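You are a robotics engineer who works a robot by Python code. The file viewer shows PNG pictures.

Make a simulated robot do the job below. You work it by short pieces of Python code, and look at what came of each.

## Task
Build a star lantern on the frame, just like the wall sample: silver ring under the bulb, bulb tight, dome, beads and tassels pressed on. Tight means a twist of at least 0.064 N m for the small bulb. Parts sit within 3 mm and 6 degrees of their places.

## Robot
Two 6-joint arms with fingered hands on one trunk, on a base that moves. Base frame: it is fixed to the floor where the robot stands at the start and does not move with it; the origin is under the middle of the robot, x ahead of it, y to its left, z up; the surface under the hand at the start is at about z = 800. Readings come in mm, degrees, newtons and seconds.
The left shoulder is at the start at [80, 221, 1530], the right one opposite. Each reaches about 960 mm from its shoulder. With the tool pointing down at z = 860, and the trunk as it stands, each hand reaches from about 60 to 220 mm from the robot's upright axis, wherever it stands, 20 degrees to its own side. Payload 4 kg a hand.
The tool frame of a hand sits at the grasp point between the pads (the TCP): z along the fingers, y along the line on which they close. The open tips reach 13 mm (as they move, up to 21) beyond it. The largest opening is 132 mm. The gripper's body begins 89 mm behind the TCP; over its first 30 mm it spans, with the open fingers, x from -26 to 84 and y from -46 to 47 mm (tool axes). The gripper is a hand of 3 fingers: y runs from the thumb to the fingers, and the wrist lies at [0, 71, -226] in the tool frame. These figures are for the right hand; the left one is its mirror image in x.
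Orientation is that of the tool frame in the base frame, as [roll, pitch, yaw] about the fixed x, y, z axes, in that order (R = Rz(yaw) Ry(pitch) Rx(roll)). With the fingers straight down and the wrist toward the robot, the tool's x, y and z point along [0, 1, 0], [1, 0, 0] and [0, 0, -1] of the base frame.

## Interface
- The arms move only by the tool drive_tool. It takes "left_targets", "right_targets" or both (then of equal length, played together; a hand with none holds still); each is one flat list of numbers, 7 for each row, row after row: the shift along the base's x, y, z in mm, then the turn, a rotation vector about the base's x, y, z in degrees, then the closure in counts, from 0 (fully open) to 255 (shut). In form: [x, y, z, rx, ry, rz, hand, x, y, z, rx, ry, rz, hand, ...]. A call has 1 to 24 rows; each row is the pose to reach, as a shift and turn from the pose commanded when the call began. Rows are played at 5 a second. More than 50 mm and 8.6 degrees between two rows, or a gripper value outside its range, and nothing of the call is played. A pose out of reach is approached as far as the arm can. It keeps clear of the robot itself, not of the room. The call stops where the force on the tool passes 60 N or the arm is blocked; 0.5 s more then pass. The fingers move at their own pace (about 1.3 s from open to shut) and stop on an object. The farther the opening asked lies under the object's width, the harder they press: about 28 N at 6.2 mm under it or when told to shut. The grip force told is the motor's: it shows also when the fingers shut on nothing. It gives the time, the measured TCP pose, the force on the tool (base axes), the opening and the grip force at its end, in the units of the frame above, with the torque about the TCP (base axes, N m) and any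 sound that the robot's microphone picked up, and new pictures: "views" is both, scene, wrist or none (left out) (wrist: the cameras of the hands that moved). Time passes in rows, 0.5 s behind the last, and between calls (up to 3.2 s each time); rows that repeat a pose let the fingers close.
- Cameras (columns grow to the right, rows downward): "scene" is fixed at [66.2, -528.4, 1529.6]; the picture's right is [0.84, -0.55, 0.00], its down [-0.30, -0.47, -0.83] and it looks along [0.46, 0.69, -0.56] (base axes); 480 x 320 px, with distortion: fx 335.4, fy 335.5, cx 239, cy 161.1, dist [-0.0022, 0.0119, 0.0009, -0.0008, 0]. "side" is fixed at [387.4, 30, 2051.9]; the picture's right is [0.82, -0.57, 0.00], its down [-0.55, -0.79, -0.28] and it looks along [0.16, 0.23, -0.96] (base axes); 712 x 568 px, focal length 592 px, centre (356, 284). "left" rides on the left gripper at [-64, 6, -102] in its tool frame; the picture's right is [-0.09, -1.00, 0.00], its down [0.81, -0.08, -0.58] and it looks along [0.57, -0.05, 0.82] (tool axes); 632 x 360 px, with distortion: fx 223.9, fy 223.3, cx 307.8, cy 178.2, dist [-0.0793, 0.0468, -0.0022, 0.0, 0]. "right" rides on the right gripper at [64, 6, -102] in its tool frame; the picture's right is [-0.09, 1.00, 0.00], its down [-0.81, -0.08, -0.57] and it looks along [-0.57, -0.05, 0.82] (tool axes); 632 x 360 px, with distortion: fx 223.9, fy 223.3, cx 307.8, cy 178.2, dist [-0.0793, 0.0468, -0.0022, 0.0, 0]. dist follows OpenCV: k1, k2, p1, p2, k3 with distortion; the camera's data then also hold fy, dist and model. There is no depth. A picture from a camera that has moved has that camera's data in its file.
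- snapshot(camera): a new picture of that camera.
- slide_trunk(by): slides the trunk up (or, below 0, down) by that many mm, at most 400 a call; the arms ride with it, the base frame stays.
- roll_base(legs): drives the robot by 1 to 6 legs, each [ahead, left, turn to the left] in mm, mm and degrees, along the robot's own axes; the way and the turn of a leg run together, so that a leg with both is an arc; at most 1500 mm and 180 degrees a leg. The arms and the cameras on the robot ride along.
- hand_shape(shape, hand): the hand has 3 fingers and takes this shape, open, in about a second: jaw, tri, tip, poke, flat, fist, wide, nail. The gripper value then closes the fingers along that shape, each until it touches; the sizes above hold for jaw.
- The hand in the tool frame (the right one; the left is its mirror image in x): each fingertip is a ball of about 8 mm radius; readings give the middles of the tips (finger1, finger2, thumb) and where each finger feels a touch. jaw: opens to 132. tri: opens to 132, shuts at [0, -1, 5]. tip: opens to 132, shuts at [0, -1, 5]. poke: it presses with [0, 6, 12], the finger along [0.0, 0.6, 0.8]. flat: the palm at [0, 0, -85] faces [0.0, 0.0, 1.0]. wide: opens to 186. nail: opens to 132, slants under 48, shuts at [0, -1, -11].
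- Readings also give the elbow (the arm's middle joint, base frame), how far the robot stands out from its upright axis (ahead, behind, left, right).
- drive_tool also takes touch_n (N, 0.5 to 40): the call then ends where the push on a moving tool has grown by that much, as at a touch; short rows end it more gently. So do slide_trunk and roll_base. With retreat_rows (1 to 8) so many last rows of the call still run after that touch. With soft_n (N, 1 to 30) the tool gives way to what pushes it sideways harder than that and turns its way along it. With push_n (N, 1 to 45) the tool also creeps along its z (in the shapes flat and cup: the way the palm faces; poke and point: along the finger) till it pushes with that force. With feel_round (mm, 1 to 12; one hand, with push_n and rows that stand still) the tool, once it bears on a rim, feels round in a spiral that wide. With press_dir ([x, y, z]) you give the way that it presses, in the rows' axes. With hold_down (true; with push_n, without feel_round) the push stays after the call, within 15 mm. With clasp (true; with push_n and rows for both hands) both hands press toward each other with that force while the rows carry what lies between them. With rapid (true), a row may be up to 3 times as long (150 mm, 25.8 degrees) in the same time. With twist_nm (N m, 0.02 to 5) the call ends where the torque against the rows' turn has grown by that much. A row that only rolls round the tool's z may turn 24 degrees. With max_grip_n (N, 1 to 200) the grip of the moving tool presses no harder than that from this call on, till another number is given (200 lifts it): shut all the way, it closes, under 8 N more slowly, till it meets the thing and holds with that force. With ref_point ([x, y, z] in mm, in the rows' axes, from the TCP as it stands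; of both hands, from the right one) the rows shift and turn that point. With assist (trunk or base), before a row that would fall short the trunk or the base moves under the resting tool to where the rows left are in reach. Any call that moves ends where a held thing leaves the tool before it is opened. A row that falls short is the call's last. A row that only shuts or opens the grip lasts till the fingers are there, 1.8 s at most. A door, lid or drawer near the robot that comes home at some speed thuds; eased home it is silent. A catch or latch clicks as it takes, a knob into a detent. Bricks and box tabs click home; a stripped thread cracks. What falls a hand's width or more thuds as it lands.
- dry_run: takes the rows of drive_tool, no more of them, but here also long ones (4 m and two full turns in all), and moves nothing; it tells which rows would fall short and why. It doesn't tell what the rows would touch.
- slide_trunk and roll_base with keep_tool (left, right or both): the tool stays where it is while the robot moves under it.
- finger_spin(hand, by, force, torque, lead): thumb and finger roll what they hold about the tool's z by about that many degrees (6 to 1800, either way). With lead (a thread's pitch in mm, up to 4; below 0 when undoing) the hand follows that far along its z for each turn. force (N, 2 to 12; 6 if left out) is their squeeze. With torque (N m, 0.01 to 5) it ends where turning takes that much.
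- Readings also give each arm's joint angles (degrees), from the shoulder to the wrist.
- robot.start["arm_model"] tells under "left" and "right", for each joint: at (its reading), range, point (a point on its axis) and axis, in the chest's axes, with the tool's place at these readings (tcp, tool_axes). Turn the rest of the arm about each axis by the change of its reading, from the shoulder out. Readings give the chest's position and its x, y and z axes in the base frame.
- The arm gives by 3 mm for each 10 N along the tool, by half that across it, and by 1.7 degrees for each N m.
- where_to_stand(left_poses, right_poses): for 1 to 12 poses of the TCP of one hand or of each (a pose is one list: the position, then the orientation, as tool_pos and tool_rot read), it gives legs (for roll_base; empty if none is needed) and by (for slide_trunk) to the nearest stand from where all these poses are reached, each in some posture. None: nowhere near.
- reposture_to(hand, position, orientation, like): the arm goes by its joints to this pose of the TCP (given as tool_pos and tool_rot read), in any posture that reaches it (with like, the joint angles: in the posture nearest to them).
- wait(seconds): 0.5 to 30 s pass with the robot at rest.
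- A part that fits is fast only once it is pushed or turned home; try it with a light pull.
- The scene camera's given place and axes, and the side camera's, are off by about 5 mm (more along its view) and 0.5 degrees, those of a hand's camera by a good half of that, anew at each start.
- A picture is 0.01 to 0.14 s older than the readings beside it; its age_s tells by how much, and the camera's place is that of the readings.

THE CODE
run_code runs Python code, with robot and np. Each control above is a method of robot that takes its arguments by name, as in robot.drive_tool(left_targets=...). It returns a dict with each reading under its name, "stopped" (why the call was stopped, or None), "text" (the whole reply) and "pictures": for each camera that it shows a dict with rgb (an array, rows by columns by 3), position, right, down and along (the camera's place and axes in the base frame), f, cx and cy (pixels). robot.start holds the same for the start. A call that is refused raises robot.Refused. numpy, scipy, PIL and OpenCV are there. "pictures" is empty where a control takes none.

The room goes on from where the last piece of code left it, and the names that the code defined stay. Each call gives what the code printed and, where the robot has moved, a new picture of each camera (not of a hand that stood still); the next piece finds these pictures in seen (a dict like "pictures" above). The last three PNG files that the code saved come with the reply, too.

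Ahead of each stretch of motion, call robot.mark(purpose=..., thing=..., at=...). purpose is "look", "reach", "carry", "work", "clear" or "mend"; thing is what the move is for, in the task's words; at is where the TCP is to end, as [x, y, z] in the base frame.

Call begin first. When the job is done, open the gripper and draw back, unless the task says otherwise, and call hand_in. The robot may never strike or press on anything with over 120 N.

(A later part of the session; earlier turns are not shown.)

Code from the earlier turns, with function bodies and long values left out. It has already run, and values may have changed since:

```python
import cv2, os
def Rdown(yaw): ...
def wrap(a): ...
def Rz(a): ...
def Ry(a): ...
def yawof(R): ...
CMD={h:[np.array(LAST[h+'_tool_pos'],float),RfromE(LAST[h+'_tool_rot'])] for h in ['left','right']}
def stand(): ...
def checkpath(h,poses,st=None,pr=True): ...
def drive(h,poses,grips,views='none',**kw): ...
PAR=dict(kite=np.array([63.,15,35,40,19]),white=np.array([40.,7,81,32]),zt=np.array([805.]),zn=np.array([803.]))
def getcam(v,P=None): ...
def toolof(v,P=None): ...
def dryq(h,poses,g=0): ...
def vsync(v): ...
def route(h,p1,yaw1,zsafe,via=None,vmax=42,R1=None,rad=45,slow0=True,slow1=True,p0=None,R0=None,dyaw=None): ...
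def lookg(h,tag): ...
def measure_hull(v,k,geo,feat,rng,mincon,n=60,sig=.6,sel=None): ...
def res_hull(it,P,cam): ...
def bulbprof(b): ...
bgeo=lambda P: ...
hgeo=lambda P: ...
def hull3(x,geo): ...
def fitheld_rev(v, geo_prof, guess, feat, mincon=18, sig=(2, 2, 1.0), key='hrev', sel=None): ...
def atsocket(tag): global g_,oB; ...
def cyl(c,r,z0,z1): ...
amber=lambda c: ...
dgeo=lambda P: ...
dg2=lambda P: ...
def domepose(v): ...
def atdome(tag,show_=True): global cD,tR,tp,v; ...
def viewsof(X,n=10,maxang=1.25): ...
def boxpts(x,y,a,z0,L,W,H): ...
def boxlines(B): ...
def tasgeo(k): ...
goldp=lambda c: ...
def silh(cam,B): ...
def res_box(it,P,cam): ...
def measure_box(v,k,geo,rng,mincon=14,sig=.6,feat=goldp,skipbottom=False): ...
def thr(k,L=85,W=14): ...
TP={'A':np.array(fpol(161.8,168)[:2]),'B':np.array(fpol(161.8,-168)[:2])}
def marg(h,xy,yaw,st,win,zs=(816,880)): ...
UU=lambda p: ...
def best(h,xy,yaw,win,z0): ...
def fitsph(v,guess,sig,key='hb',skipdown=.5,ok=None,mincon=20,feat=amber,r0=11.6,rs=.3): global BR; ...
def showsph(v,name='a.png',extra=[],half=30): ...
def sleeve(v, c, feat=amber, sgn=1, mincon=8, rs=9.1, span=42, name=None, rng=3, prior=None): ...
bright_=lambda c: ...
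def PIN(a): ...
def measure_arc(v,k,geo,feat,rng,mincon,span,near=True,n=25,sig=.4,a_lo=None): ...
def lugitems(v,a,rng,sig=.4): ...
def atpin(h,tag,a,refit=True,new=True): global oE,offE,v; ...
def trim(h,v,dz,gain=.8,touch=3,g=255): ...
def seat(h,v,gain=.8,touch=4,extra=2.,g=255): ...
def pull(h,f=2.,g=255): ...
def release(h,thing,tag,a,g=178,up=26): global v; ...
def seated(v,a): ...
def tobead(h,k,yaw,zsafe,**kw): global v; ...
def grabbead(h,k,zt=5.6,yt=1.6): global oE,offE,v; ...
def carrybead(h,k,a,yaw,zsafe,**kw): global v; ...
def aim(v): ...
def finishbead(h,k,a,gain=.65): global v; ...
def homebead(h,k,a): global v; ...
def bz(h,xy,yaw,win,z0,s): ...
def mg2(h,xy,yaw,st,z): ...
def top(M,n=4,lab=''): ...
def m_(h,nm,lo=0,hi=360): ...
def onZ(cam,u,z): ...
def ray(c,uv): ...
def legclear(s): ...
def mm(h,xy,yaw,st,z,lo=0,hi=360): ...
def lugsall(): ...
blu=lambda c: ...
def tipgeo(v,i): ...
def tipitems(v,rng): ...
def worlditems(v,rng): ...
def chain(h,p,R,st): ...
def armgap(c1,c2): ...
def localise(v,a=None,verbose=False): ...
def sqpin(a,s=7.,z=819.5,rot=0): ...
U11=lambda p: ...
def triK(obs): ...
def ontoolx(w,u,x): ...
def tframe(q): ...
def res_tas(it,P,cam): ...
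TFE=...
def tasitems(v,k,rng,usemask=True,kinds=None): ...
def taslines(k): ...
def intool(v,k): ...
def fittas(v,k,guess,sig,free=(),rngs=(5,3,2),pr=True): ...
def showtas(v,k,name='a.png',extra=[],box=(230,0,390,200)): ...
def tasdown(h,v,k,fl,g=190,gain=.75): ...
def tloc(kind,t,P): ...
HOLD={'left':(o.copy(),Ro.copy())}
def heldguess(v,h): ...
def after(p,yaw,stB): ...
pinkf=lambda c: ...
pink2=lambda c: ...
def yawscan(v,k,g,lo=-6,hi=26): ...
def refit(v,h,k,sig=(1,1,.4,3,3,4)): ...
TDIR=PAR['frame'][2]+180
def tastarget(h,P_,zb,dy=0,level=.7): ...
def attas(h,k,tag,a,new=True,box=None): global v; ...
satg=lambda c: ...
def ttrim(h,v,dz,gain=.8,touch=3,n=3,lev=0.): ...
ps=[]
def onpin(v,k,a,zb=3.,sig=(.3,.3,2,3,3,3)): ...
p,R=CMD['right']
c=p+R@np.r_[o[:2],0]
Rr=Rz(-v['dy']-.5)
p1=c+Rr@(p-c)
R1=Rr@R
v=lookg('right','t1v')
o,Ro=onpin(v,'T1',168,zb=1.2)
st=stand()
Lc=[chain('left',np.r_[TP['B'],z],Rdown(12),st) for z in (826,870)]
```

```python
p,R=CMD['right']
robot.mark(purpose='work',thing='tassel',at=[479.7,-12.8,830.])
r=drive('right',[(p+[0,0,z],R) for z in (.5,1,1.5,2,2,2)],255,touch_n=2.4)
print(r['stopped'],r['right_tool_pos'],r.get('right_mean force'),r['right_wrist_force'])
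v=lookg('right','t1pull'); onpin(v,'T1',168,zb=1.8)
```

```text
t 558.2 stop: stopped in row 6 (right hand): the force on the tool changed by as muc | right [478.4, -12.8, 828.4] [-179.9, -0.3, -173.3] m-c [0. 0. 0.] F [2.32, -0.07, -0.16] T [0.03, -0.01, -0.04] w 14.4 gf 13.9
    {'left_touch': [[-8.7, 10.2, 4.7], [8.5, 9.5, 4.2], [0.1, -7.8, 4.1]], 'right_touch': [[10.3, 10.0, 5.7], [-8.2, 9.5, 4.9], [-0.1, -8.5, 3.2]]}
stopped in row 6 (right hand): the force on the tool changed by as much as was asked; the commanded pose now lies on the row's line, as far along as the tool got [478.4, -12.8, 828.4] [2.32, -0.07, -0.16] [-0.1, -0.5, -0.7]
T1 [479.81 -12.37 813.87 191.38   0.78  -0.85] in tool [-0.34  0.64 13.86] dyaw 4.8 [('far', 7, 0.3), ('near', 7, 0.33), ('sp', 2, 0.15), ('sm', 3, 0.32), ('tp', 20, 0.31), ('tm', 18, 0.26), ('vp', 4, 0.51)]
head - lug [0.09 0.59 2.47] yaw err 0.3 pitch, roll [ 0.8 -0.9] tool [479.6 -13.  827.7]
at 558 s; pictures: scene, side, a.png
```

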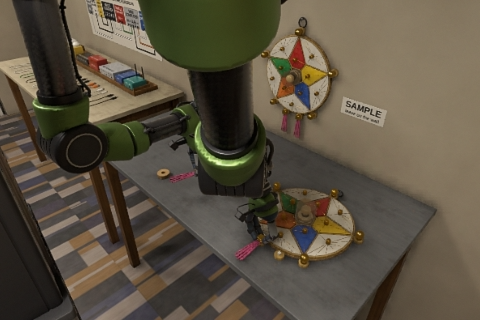

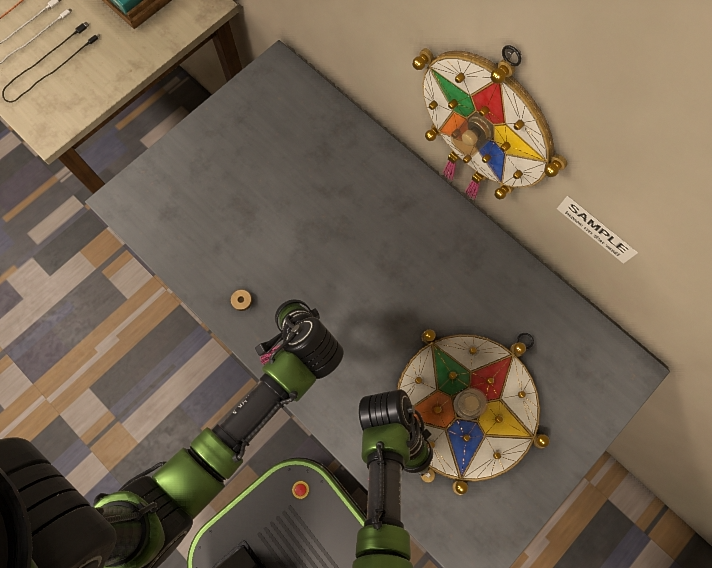

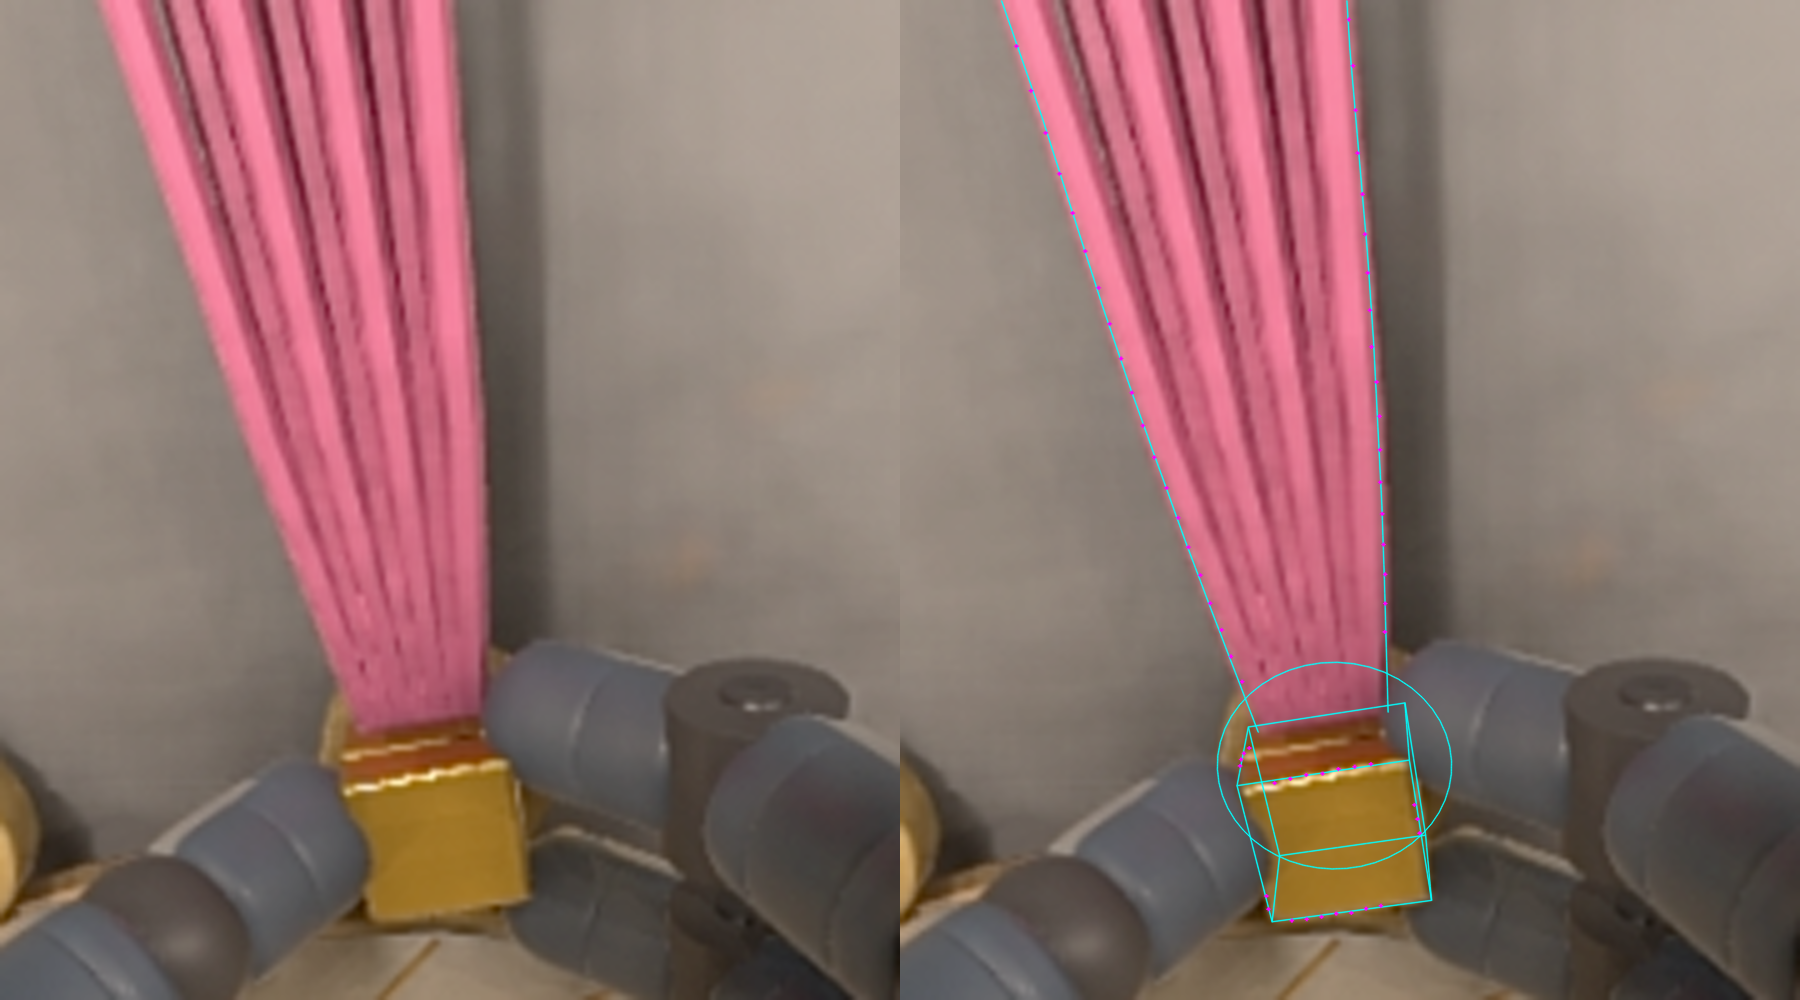

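```python
p,R=CMD['right']; print(p)
r=drive('right',[(p+[.7,0,z],R) for z in (.7,1.4,2.1,2.8,2.8,2.8,2.8)],255)
print(r['stopped'],r['right_tool_pos'],r.get('right_mean force'),r['right_wrist_force'])
v=lookg('right','t1pull2'); _=onpin(v,'T1',168,zb=2.2)
```

```text
[478.4 -12.8 828.4]
t 559.9 stop: - | right [479.8, -12.5, 830.8] [-179.9, -0.3, -173.3] m-c [ 0.7  0.3 -0.4] F [0.12, 0.07, -3.59] T [0.01, 0.0, -0.01] w 14.3 gf 13.6
    {'left_touch': [[-9.5, 10.4, 4.9], [8.8, 10.1, 5.5], [-0.9, -7.6, 3.9]], 'right_touch': [[9.9, 8.6, 4.3], [-8.3, 10.1, 4.7], [0.0, -9.0, 2.5]]}
None [479.8, -12.5, 830.8] [0.12, 0.07, -3.59] [1.0, -1.0, -4.0]
T1 [479.6  -11.89 814.97 191.08   0.19   0.  ] in tool [-0.59  0.01 14.73] dyaw 4.4 [('far', 7, 0.25), ('near', 8, 0.28), ('sm', 4, 0.36), ('tp', 20, 0.42), ('tm', 18, 0.28), ('vp', 3, 0.19)]
head - lug [-0.12  1.07  3.57] yaw err -0.0 pitch, roll [0.2 0. ] tool [479.1 -12.  829.7]
at 560 s; pictures: scene, side, a.png
```

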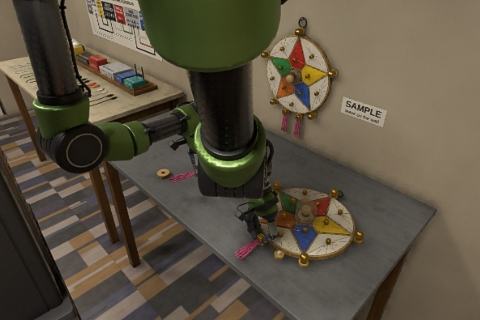

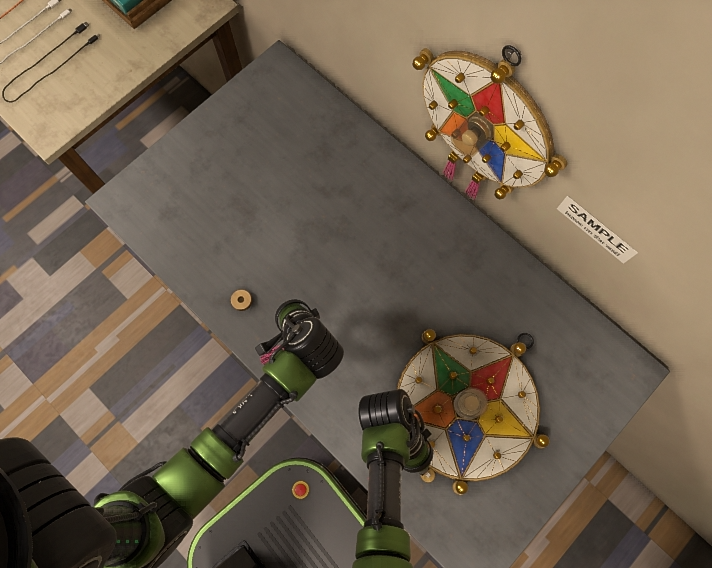

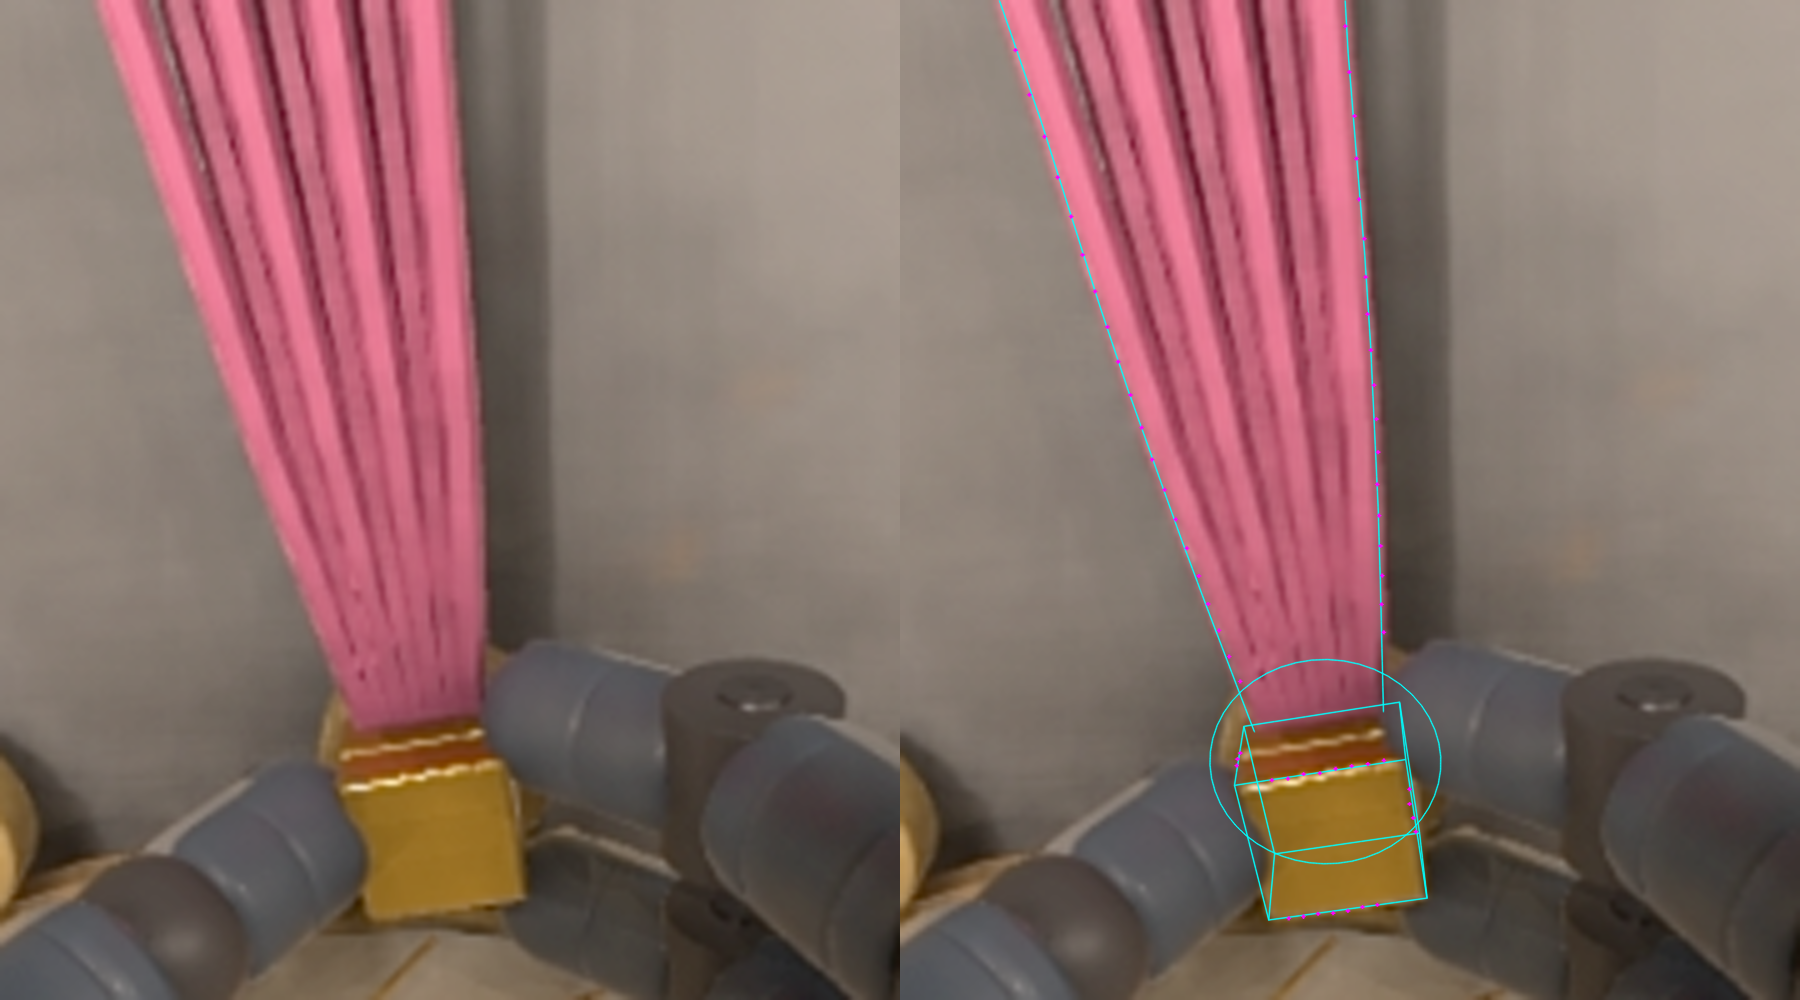

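```python
p,R=CMD['right']; p0=p-[0,0,2.6]
robot.mark(purpose='clear',thing='tassel',at=[float(x) for x in p0+[0,0,30]])
r=drive('right',[(p0,R),(p0,R),(p0+[0,0,1],R),(p0+[0,0,10],R),(p0+[0,0,30],R)],[255,203,203,200,196])
v=lookg('right','t1rel'); _=onpin(v,'T1',168,zb=1.8)
```

```text
t 562.4 stop: - | right [479.0, -12.5, 858.8] [-179.8, -0.3, -173.3] m-c [-0.1  0.3  0.2] F [-0.2, -0.4, -1.2] T [-0.01, 0.0, 0.0] w 30.9 gf 0.0
    {'left_touch': [[-8.3, 9.9, 4.6], [9.1, 10.1, 6.0], [0.0, -7.9, 3.9]]}
T1 [479.97 -12.83 812.75 191.54   1.17  -1.25] in tool [-1.23 -0.16 45.85] dyaw 4.9 [('far', 9, 0.22), ('near', 9, 0.33), ('sp', 9, 0.16), ('sm', 9, 0.13), ('tp', 20, 0.23), ('tm', 20, 0.31), ('vm', 5, 0.2)]
head - lug [0.25 0.13 1.35] yaw err 0.5 pitch, roll [ 1.2 -1.2] tool [479.  -12.7 858.6]
at 562 s; pictures: scene, right, side, a.png
```

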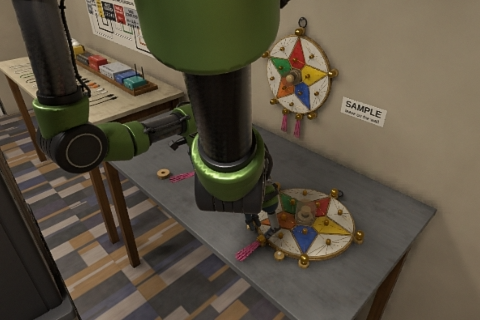

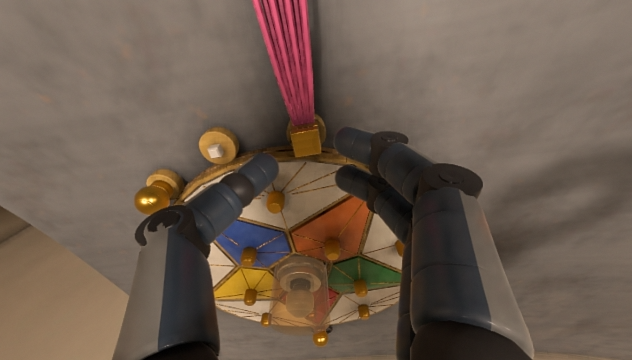

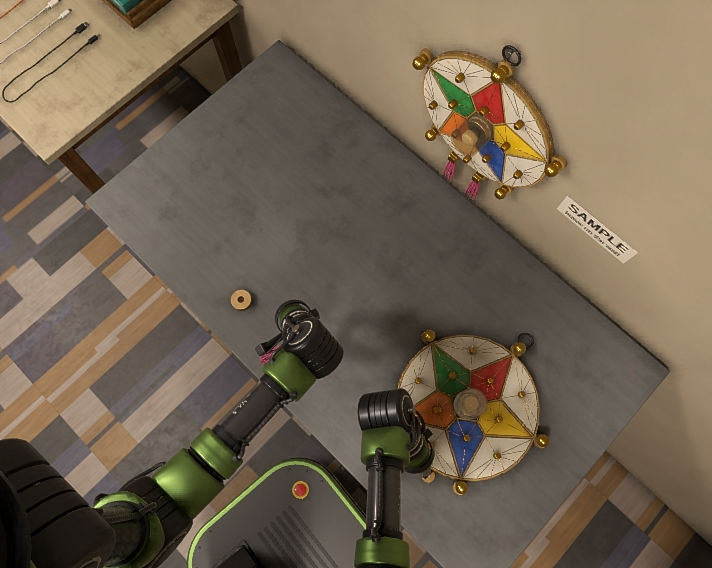

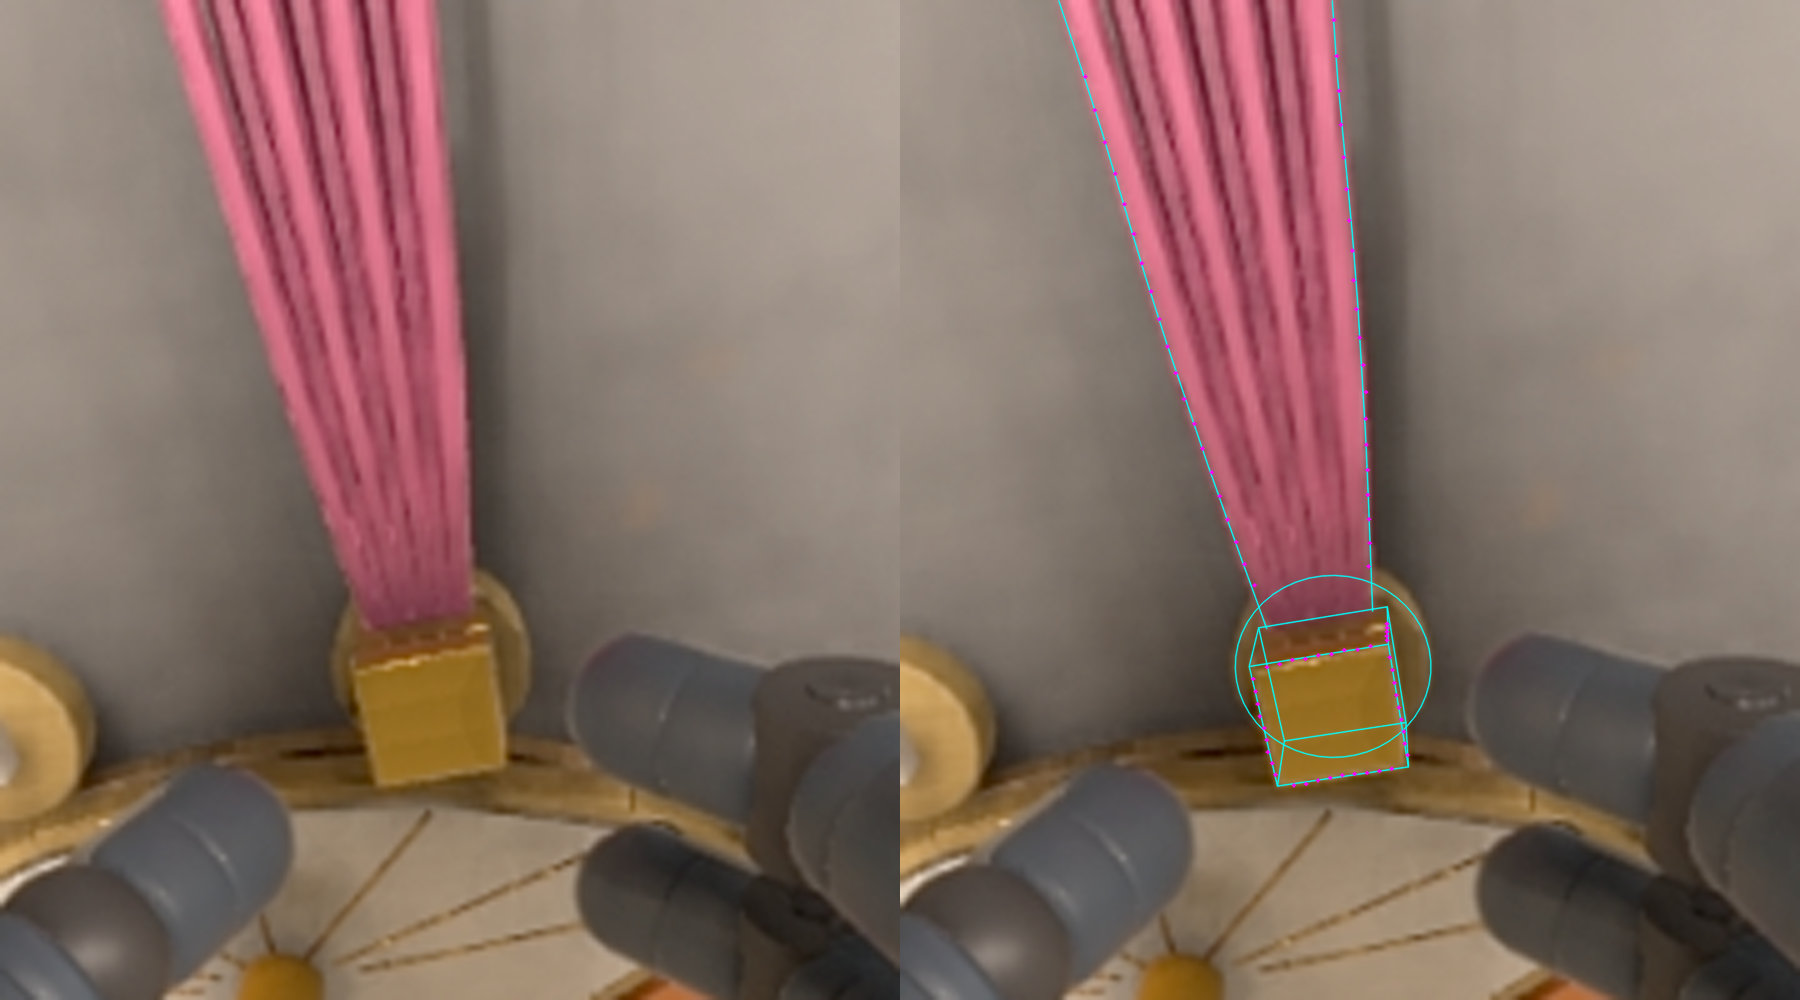

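```python
vl=lookg('left','t2held'); refit(vl,'left','T2'); print(HOLD['left'][0]); showtas(vl,'T2',box=(230,0,410,200))
```

```text
T2 [436.27 277.14 889.35 174.36   0.18   0.01] in tool [ 0.02  0.56 14.67] dyaw 178.7 [('far', 7, 0.12), ('near', 7, 0.23), ('sp', 3, 0.32), ('tp', 18, 0.21), ('tm', 19, 0.15), ('vm', 6, 0.42)]
[ 0.01805237  0.5618706  14.67323581]
at 562 s; pictures: a.png
```

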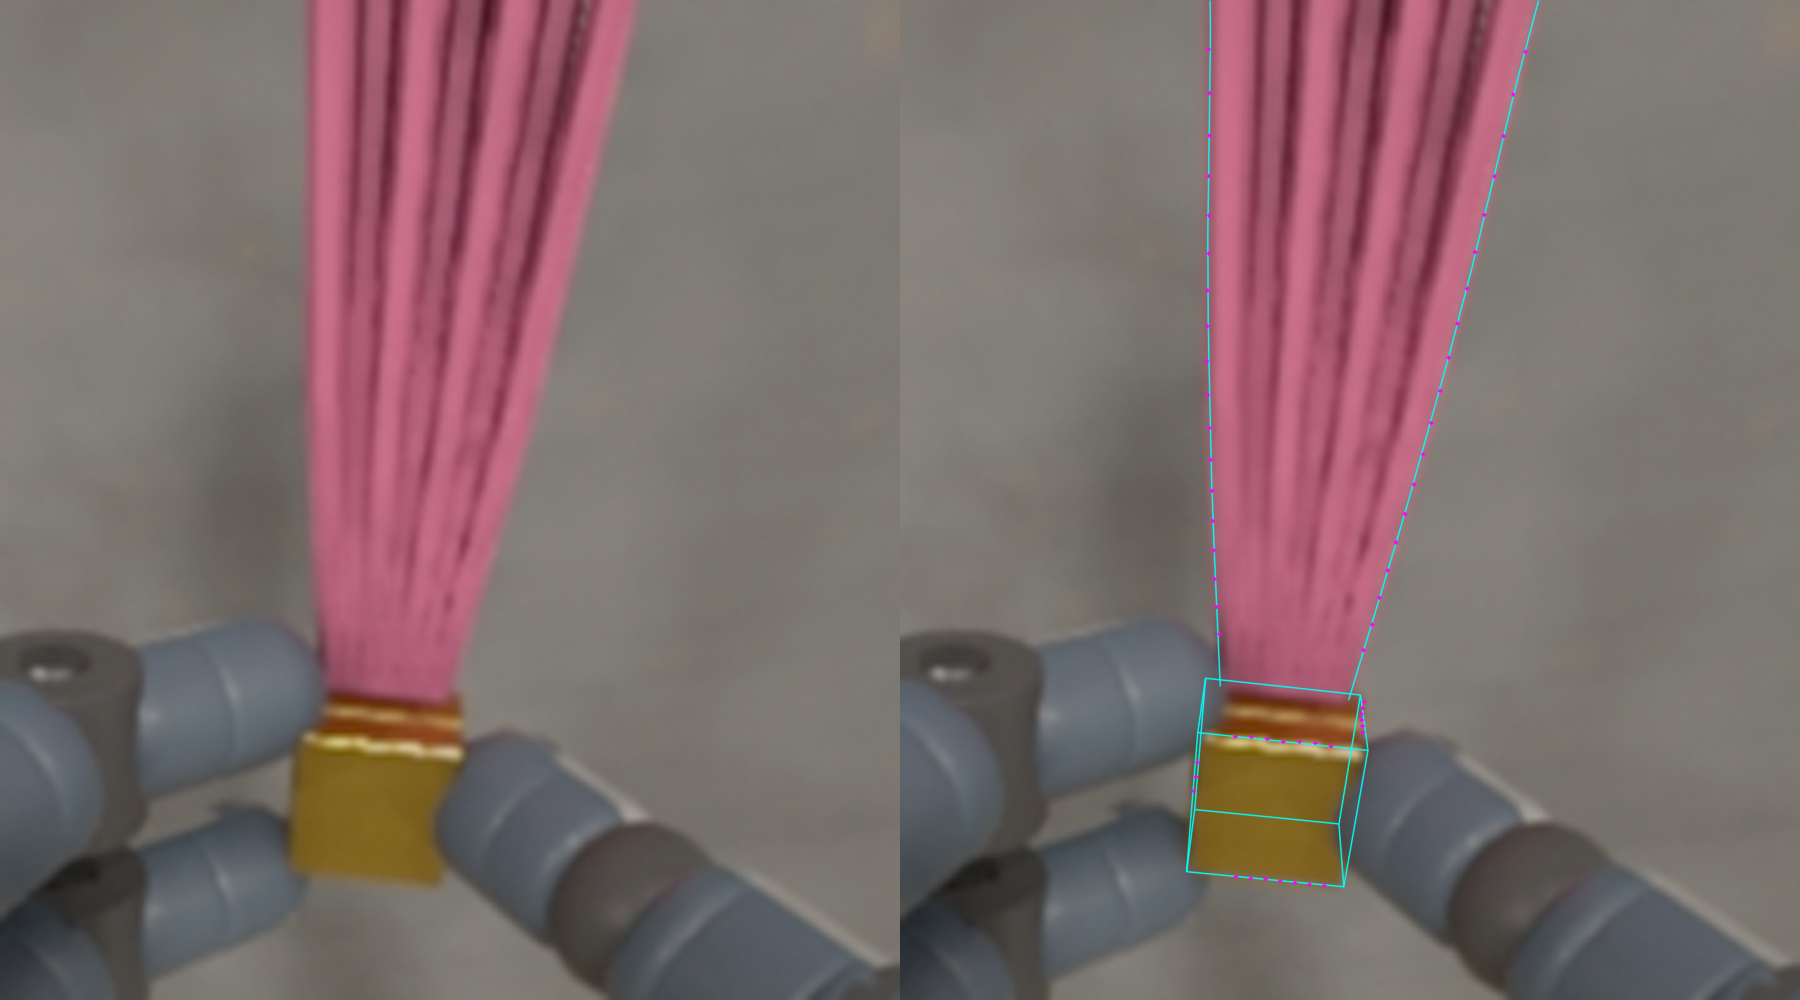

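```python
st=stand(); print(st)
vsync(vl) if False else None
ph,Rl=tastarget('left',TP['B'],829); print(ph,yawof(Rl))
pr=route('right',[520,-480,900],-160,None,via=[[479,-13,874],[495,-200,880]],rad=25,vmax=42)
pl=route('left',ph,None,None,via=[[470,60,876],np.r_[ph[:2],868]],R1=Rl,rad=22,vmax=36)
print(len(pr),len(pl)); _=checkpath('right',pr); _=checkpath('left',pl)
print(dryq('right',pr,196),dryq('left',pl,255))
for lag in (0,2,4,6):
    n=max(len(pr),len(pl)+lag); A=pr+[pr[-1]]*(n-len(pr)); B=[tuple(CMD['left'])]*lag+pl+[pl[-1]]*(n-len(pl)-lag)
    gs=[]
    for a,b in zip(A,B):
        c1=chain('right',a[0],a[1],st); c2=chain('left',b[0],b[1],st)
        gs.append(None if c1 is None or c2 is None else round(armgap(c1,c2)))
    print(lag,n,gs)
print(np.round([p for p,R in pl]))
print(np.round([p for p,R in pr]))
```

```text
(77.5, -95.4, 5.9, 1569.6)
[492.59369906 -78.49490336 843.6756908 ] 12.365448654224158
15 13
margins [11, 11, 12, 14, 16, 20, 24, 29, 34, 39, 45, 49, 51, 52, 53]
margins [38, 34, 29, 25, 21, 17, 14, 12, 10, 10, 10, 13, 15]
(True, 'every row is in reach') (False, 'left hand would fall short: row 3, 4, 5, 6, 7, 8, 9, 10, 11, 12, 13 (row 3: the arm would meet the other arm; short by 4.0 mm and 0.0 degrees; no clear posture reaches the last pose from here; it does with the base 200.0 mm ahead and 0.0 to the left; with assist the robot looks for a place from which the rows are in reach)')
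0 15 [34, 28, 32, 36, 42, 48, 54, 61, 68, 75, 91, 119, 138, 148, 154]
2 15 [51, 75, 98, 106, 111, 117, 122, 128, 135, 142, 148, 148, 143, 147, 154]
4 17 [51, 75, 114, 154, 177, 186, 191, 197, 203, 209, 213, 210, 195, 174, 158, 152, 154]
6 19 [51, 75, 114, 154, 193, 232, 257, 266, 272, 277, 278, 273, 255, 233, 209, 179, 158, 152, 154]
[[439. 261. 902.]
 [443. 231. 898.]
 [449. 197. 894.]
 [454. 163. 889.]
 [459. 129. 885.]
 [465.  95. 881.]
 [470.  61. 877.]
 [475.  27. 874.]
 [481.  -7. 872.]
 [487. -42. 870.]
 [491. -68. 864.]
 [493. -78. 853.]
 [493. -78. 844.]]
[[ 479.  -18.  869.]
 [ 482.  -44.  875.]
 [ 485.  -84.  876.]
 [ 488. -124.  878.]
 [ 492. -164.  879.]
 [ 495. -204.  881.]
 [ 499. -244.  883.]
 [ 502. -284.  886.]
 [ 506. -323.  889.]
 [ 510. -363.  892.]
 [ 513. -403.  895.]
 [ 516. -439.  897.]
 [ 518. -461.  899.]
 [ 519. -473.  899.]
 [ 520. -480.  900.]]
at 562 s; pictures: scene, side
```

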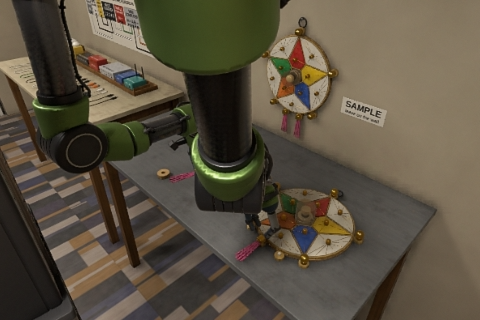

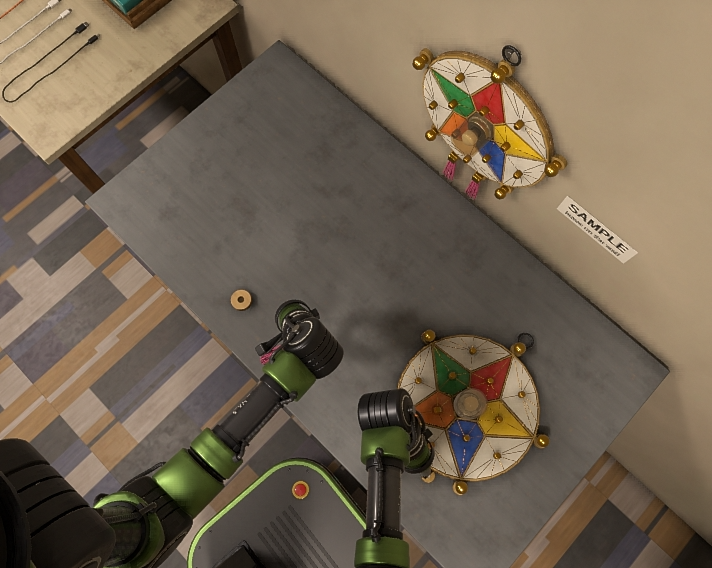

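```python
robot.mark(purpose='clear',thing='tassel',at=[520.,-480.,900.])
r=drive('right',pr,196)
ok,t=dryq('left',pl,255); print(t)
if ok and not r['stopped']:
    robot.mark(purpose='carry',thing='tassel',at=[float(TP['B'][0]),float(TP['B'][1]),827.])
    r=drive('left',pl,255)
    v=attas('left','T2','t2a',-168)
```

```text
t 566.5 stop: - | right [519.6, -480.4, 900.7] [179.9, -0.1, -159.7] m-c [-0.4 -0.4  0.7] F [0.4, -0.5, -1.1] T [0.02, 0.06, 0.05] w 30.9 gf 0.1
    {'left_touch': [[-8.6, 10.3, 4.7], [9.0, 9.9, 6.0], [0.1, -8.1, 4.3]]}
every row is in reach
t 569.5 stop: - | left [492.1, -81.9, 843.1] [-179.9, 0.4, 12.3] m-c [-0.5 -3.4 -0.6] F [-0.9, 0.5, -0.3] T [-0.02, 0.01, -0.02] w 13.3 gf 13.8
    {'left_touch': [[-9.1, 8.9, 3.5], [9.7, 9.8, 5.2], [-0.5, -8.6, 4.2]]}
[ 0.88 -1.07  0.72 -0.02  0.02  0.01] [('rib', 9, 0.98), ('lug', 5, 0.21), ('lugt', 22, 0.11), ('lugb', 21, 0.19), ('lugt', 10, 0.74)]
T2 [ 493.62  -83.16  828.97 -168.72   -0.76    0.29] in tool [ 0.25  0.31 14.79] dyaw 179.0 [('far', 7, 0.14), ('near', 7, 0.2), ('sp', 3, 0.2), ('tp', 17, 0.2), ('tm', 19, 0.19)]
head - lug [ 0.97 -4.18 17.57] yaw err 0.2 pitch, roll [-0.8  0.3] tool [493.4 -82.9 843.8] touch [[-9.1, 8.9, 3.5], [9.7, 9.8, 5.2], [-0.5, -8.6, 4.2]]
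Traceback (most recent call last):
  File "code183", line 7, in <module>
    v=attas('left','T2','t2a',-168)
  File "code168", line 14, in attas
    showtas(v,k,extra=cyl(PIN(a),13.8,811.4,0)[:1]+boxlines(sqpin(a)),box=box or ((190,0,370,200) if h=='right' else (230,0,410,200))); return v
                      ~~~^^^^^^^^^^^^^^^^^^^^^
  File "code94", line 7, in cyl
    def cyl(c,r,z0,z1): return [np.c_[c[0]+r*np.cos(A),c[1]+r*np.sin(A),np.full(49,z)] for z in (z0,z1)]
                                             ~~~~~~^^^
ValueError: setting an array element with a sequence. The requested array has an inhomogeneous shape after 3 dimensions. The detected shape was (19, 2, 3) + inhomogeneous part.
at 569 s; pictures: scene, right, left, side
```

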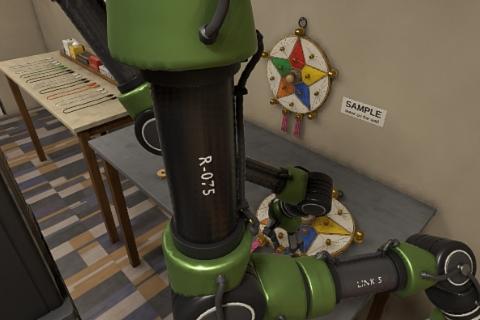

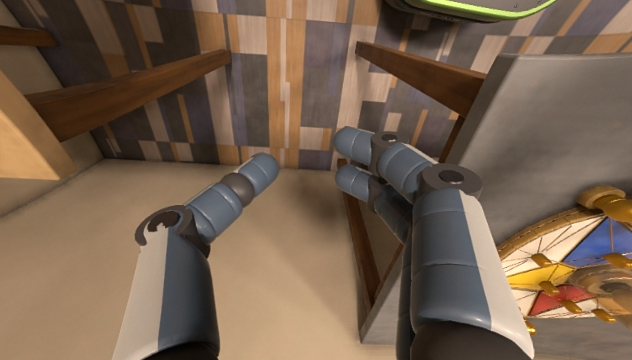

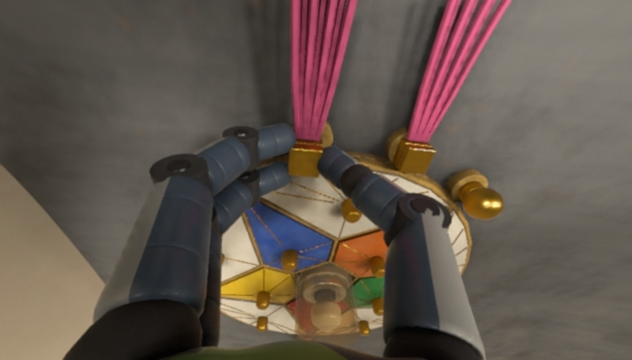

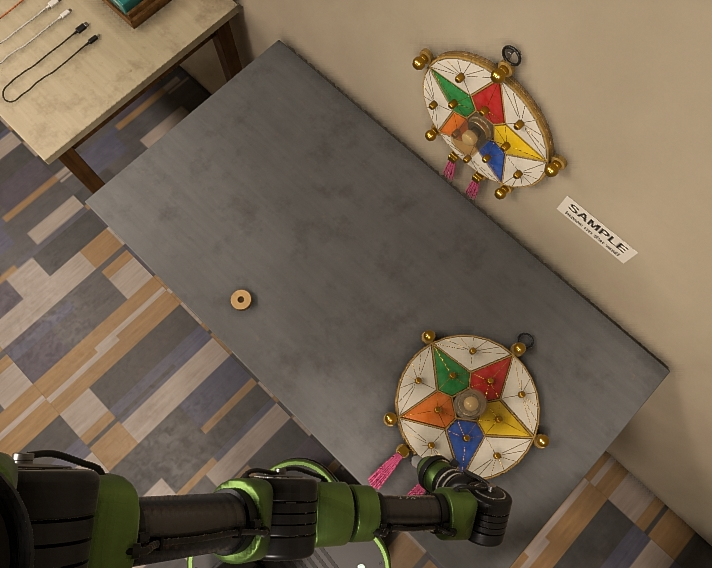

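```python
A=np.linspace(0,2*np.pi,49)
import types,dis
use={}
for nme,f in list(globals().items()):
    if isinstance(f,types.FunctionType) and f.__code__.co_filename.startswith('code'):
        def walk(c):
            for i in dis.get_instructions(c):
                if i.opname=='LOAD_GLOBAL' and i.argval in ('B','a','b','n','gs','c1','c2','st','pr','pl','lag','ph','Rl','t','ok','f','p0'): use.setdefault(i.argval,set()).add(nme)
            for k_ in c.co_consts:
                if isinstance(k_,types.CodeType): walk(k_)
        walk(f.__code__)
print(use)
v=attas('left','T2','t2a',-168)
```

```text
{}
[ 0.87 -1.07  0.72 -0.02  0.02  0.01] [('rib', 9, 0.95), ('lug', 5, 0.23), ('lugt', 22, 0.12), ('lugb', 21, 0.18), ('lugt', 10, 0.76)]
T2 [ 493.63  -83.13  828.88 -168.68   -0.86    0.12] in tool [ 0.28  0.27 14.88] dyaw 179.0 [('far', 7, 0.17), ('near', 7, 0.2), ('sp', 3, 0.15), ('tp', 17, 0.25), ('tm', 19, 0.19)]
head - lug [ 0.98 -4.14 17.48] yaw err 0.2 pitch, roll [-0.9  0.1] tool [493.4 -82.9 843.8] touch [[-9.1, 8.9, 3.5], [9.7, 9.8, 5.2], [-0.5, -8.6, 4.2]]
at 569 s; pictures: a.png
```

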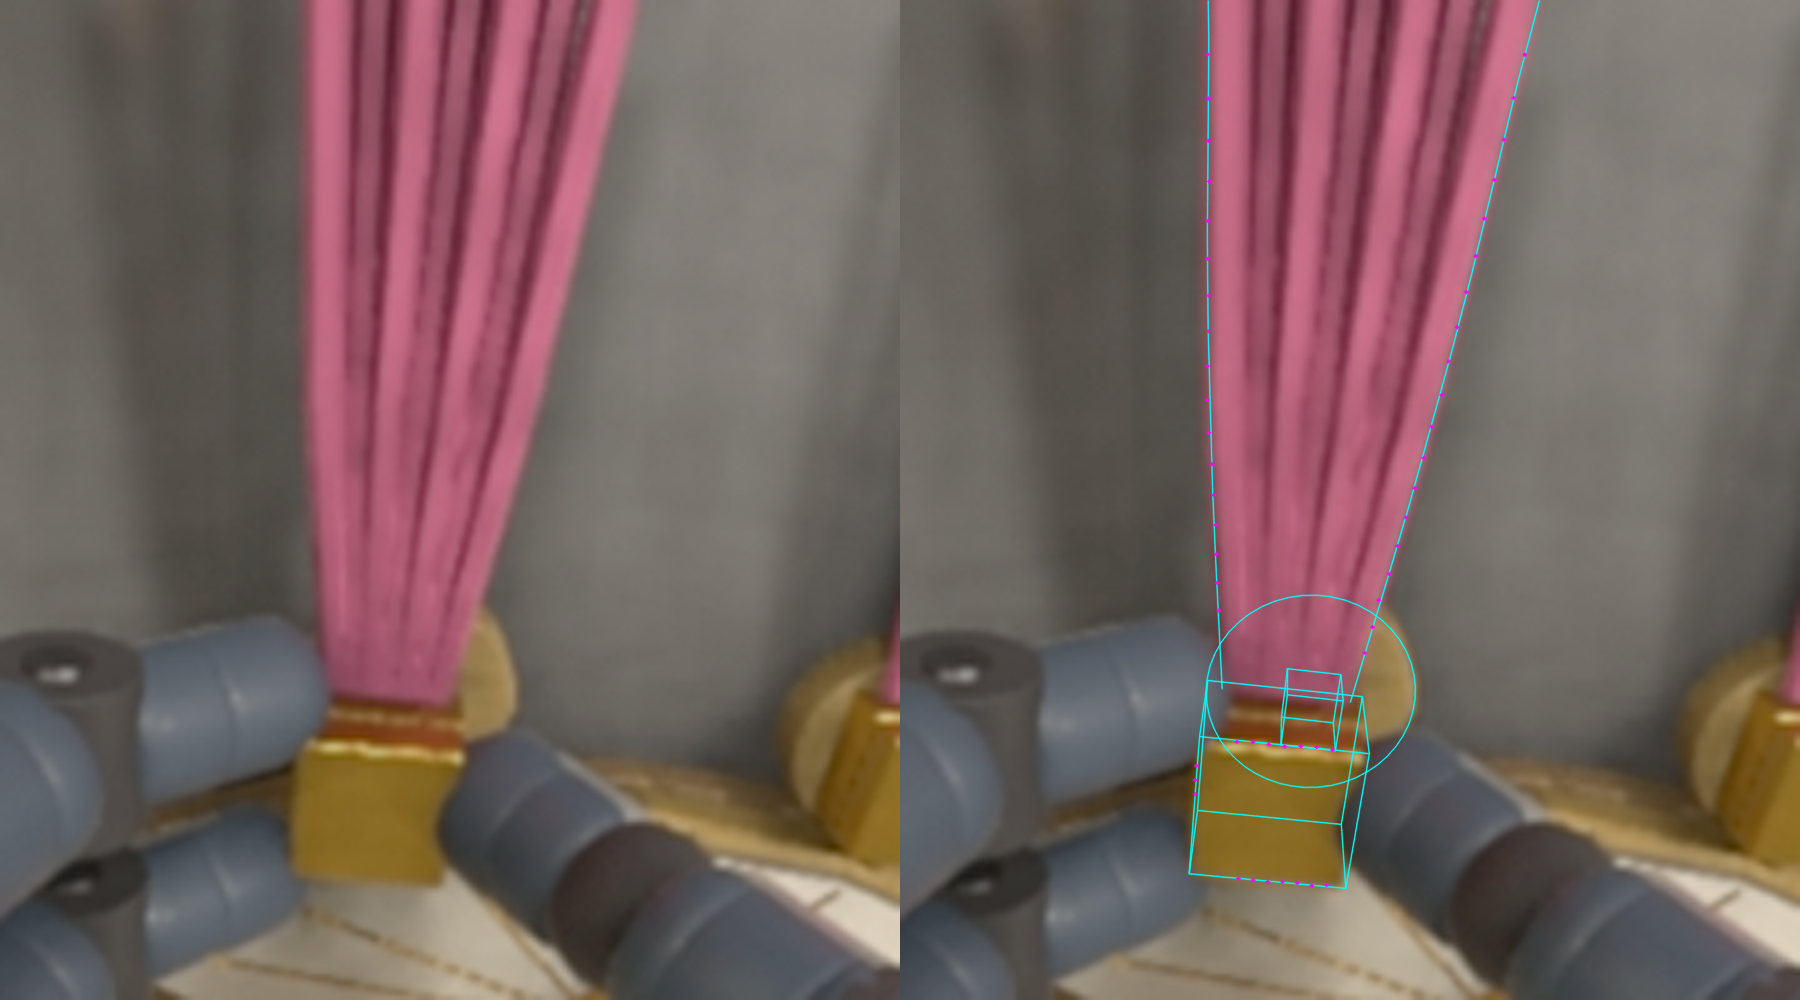

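```python
r=ttrim('left',v,-(v['err'][2]-11.5),gain=.85)
v=attas('left','T2','t2b',-168)
```

```text
t 570.4 stop: - | left [494.6, -77.4, 837.7] [-179.9, 0.4, 12.3] m-c [ 2.   2.  -0.1] F [-0.8, -0.3, 0.0] T [0.03, -0.02, -0.02] w 13.3 gf 13.9
    {'left_touch': [[-9.6, 9.6, 4.6], [8.6, 10.3, 4.5], [0.1, -9.0, 4.2]]}
[ 0.19  0.55  0.35  0.03  0.01 -0.  ] [('rib', 6, 0.44), ('lug', 5, 0.28), ('lugt', 20, 0.29), ('lugb', 21, 0.1)]
T2 [ 494.39  -76.64  824.35 -168.73   -0.95    0.55] in tool [ 0.22  0.32 14.79] dyaw 179.0 [('far', 7, 0.12), ('near', 7, 0.17), ('sp', 3, 0.11), ('tp', 17, 0.16), ('tm', 19, 0.2), ('vm', 3, 1.28)]
head - lug [ 1.73  2.35 12.95] yaw err 0.2 pitch, roll [-1.   0.6] tool [494.2 -76.4 839.1] touch [[-9.6, 9.6, 4.6], [8.6, 10.3, 4.5], [0.1, -9.0, 4.2]]
at 570 s; pictures: scene, left, side, a.png
```

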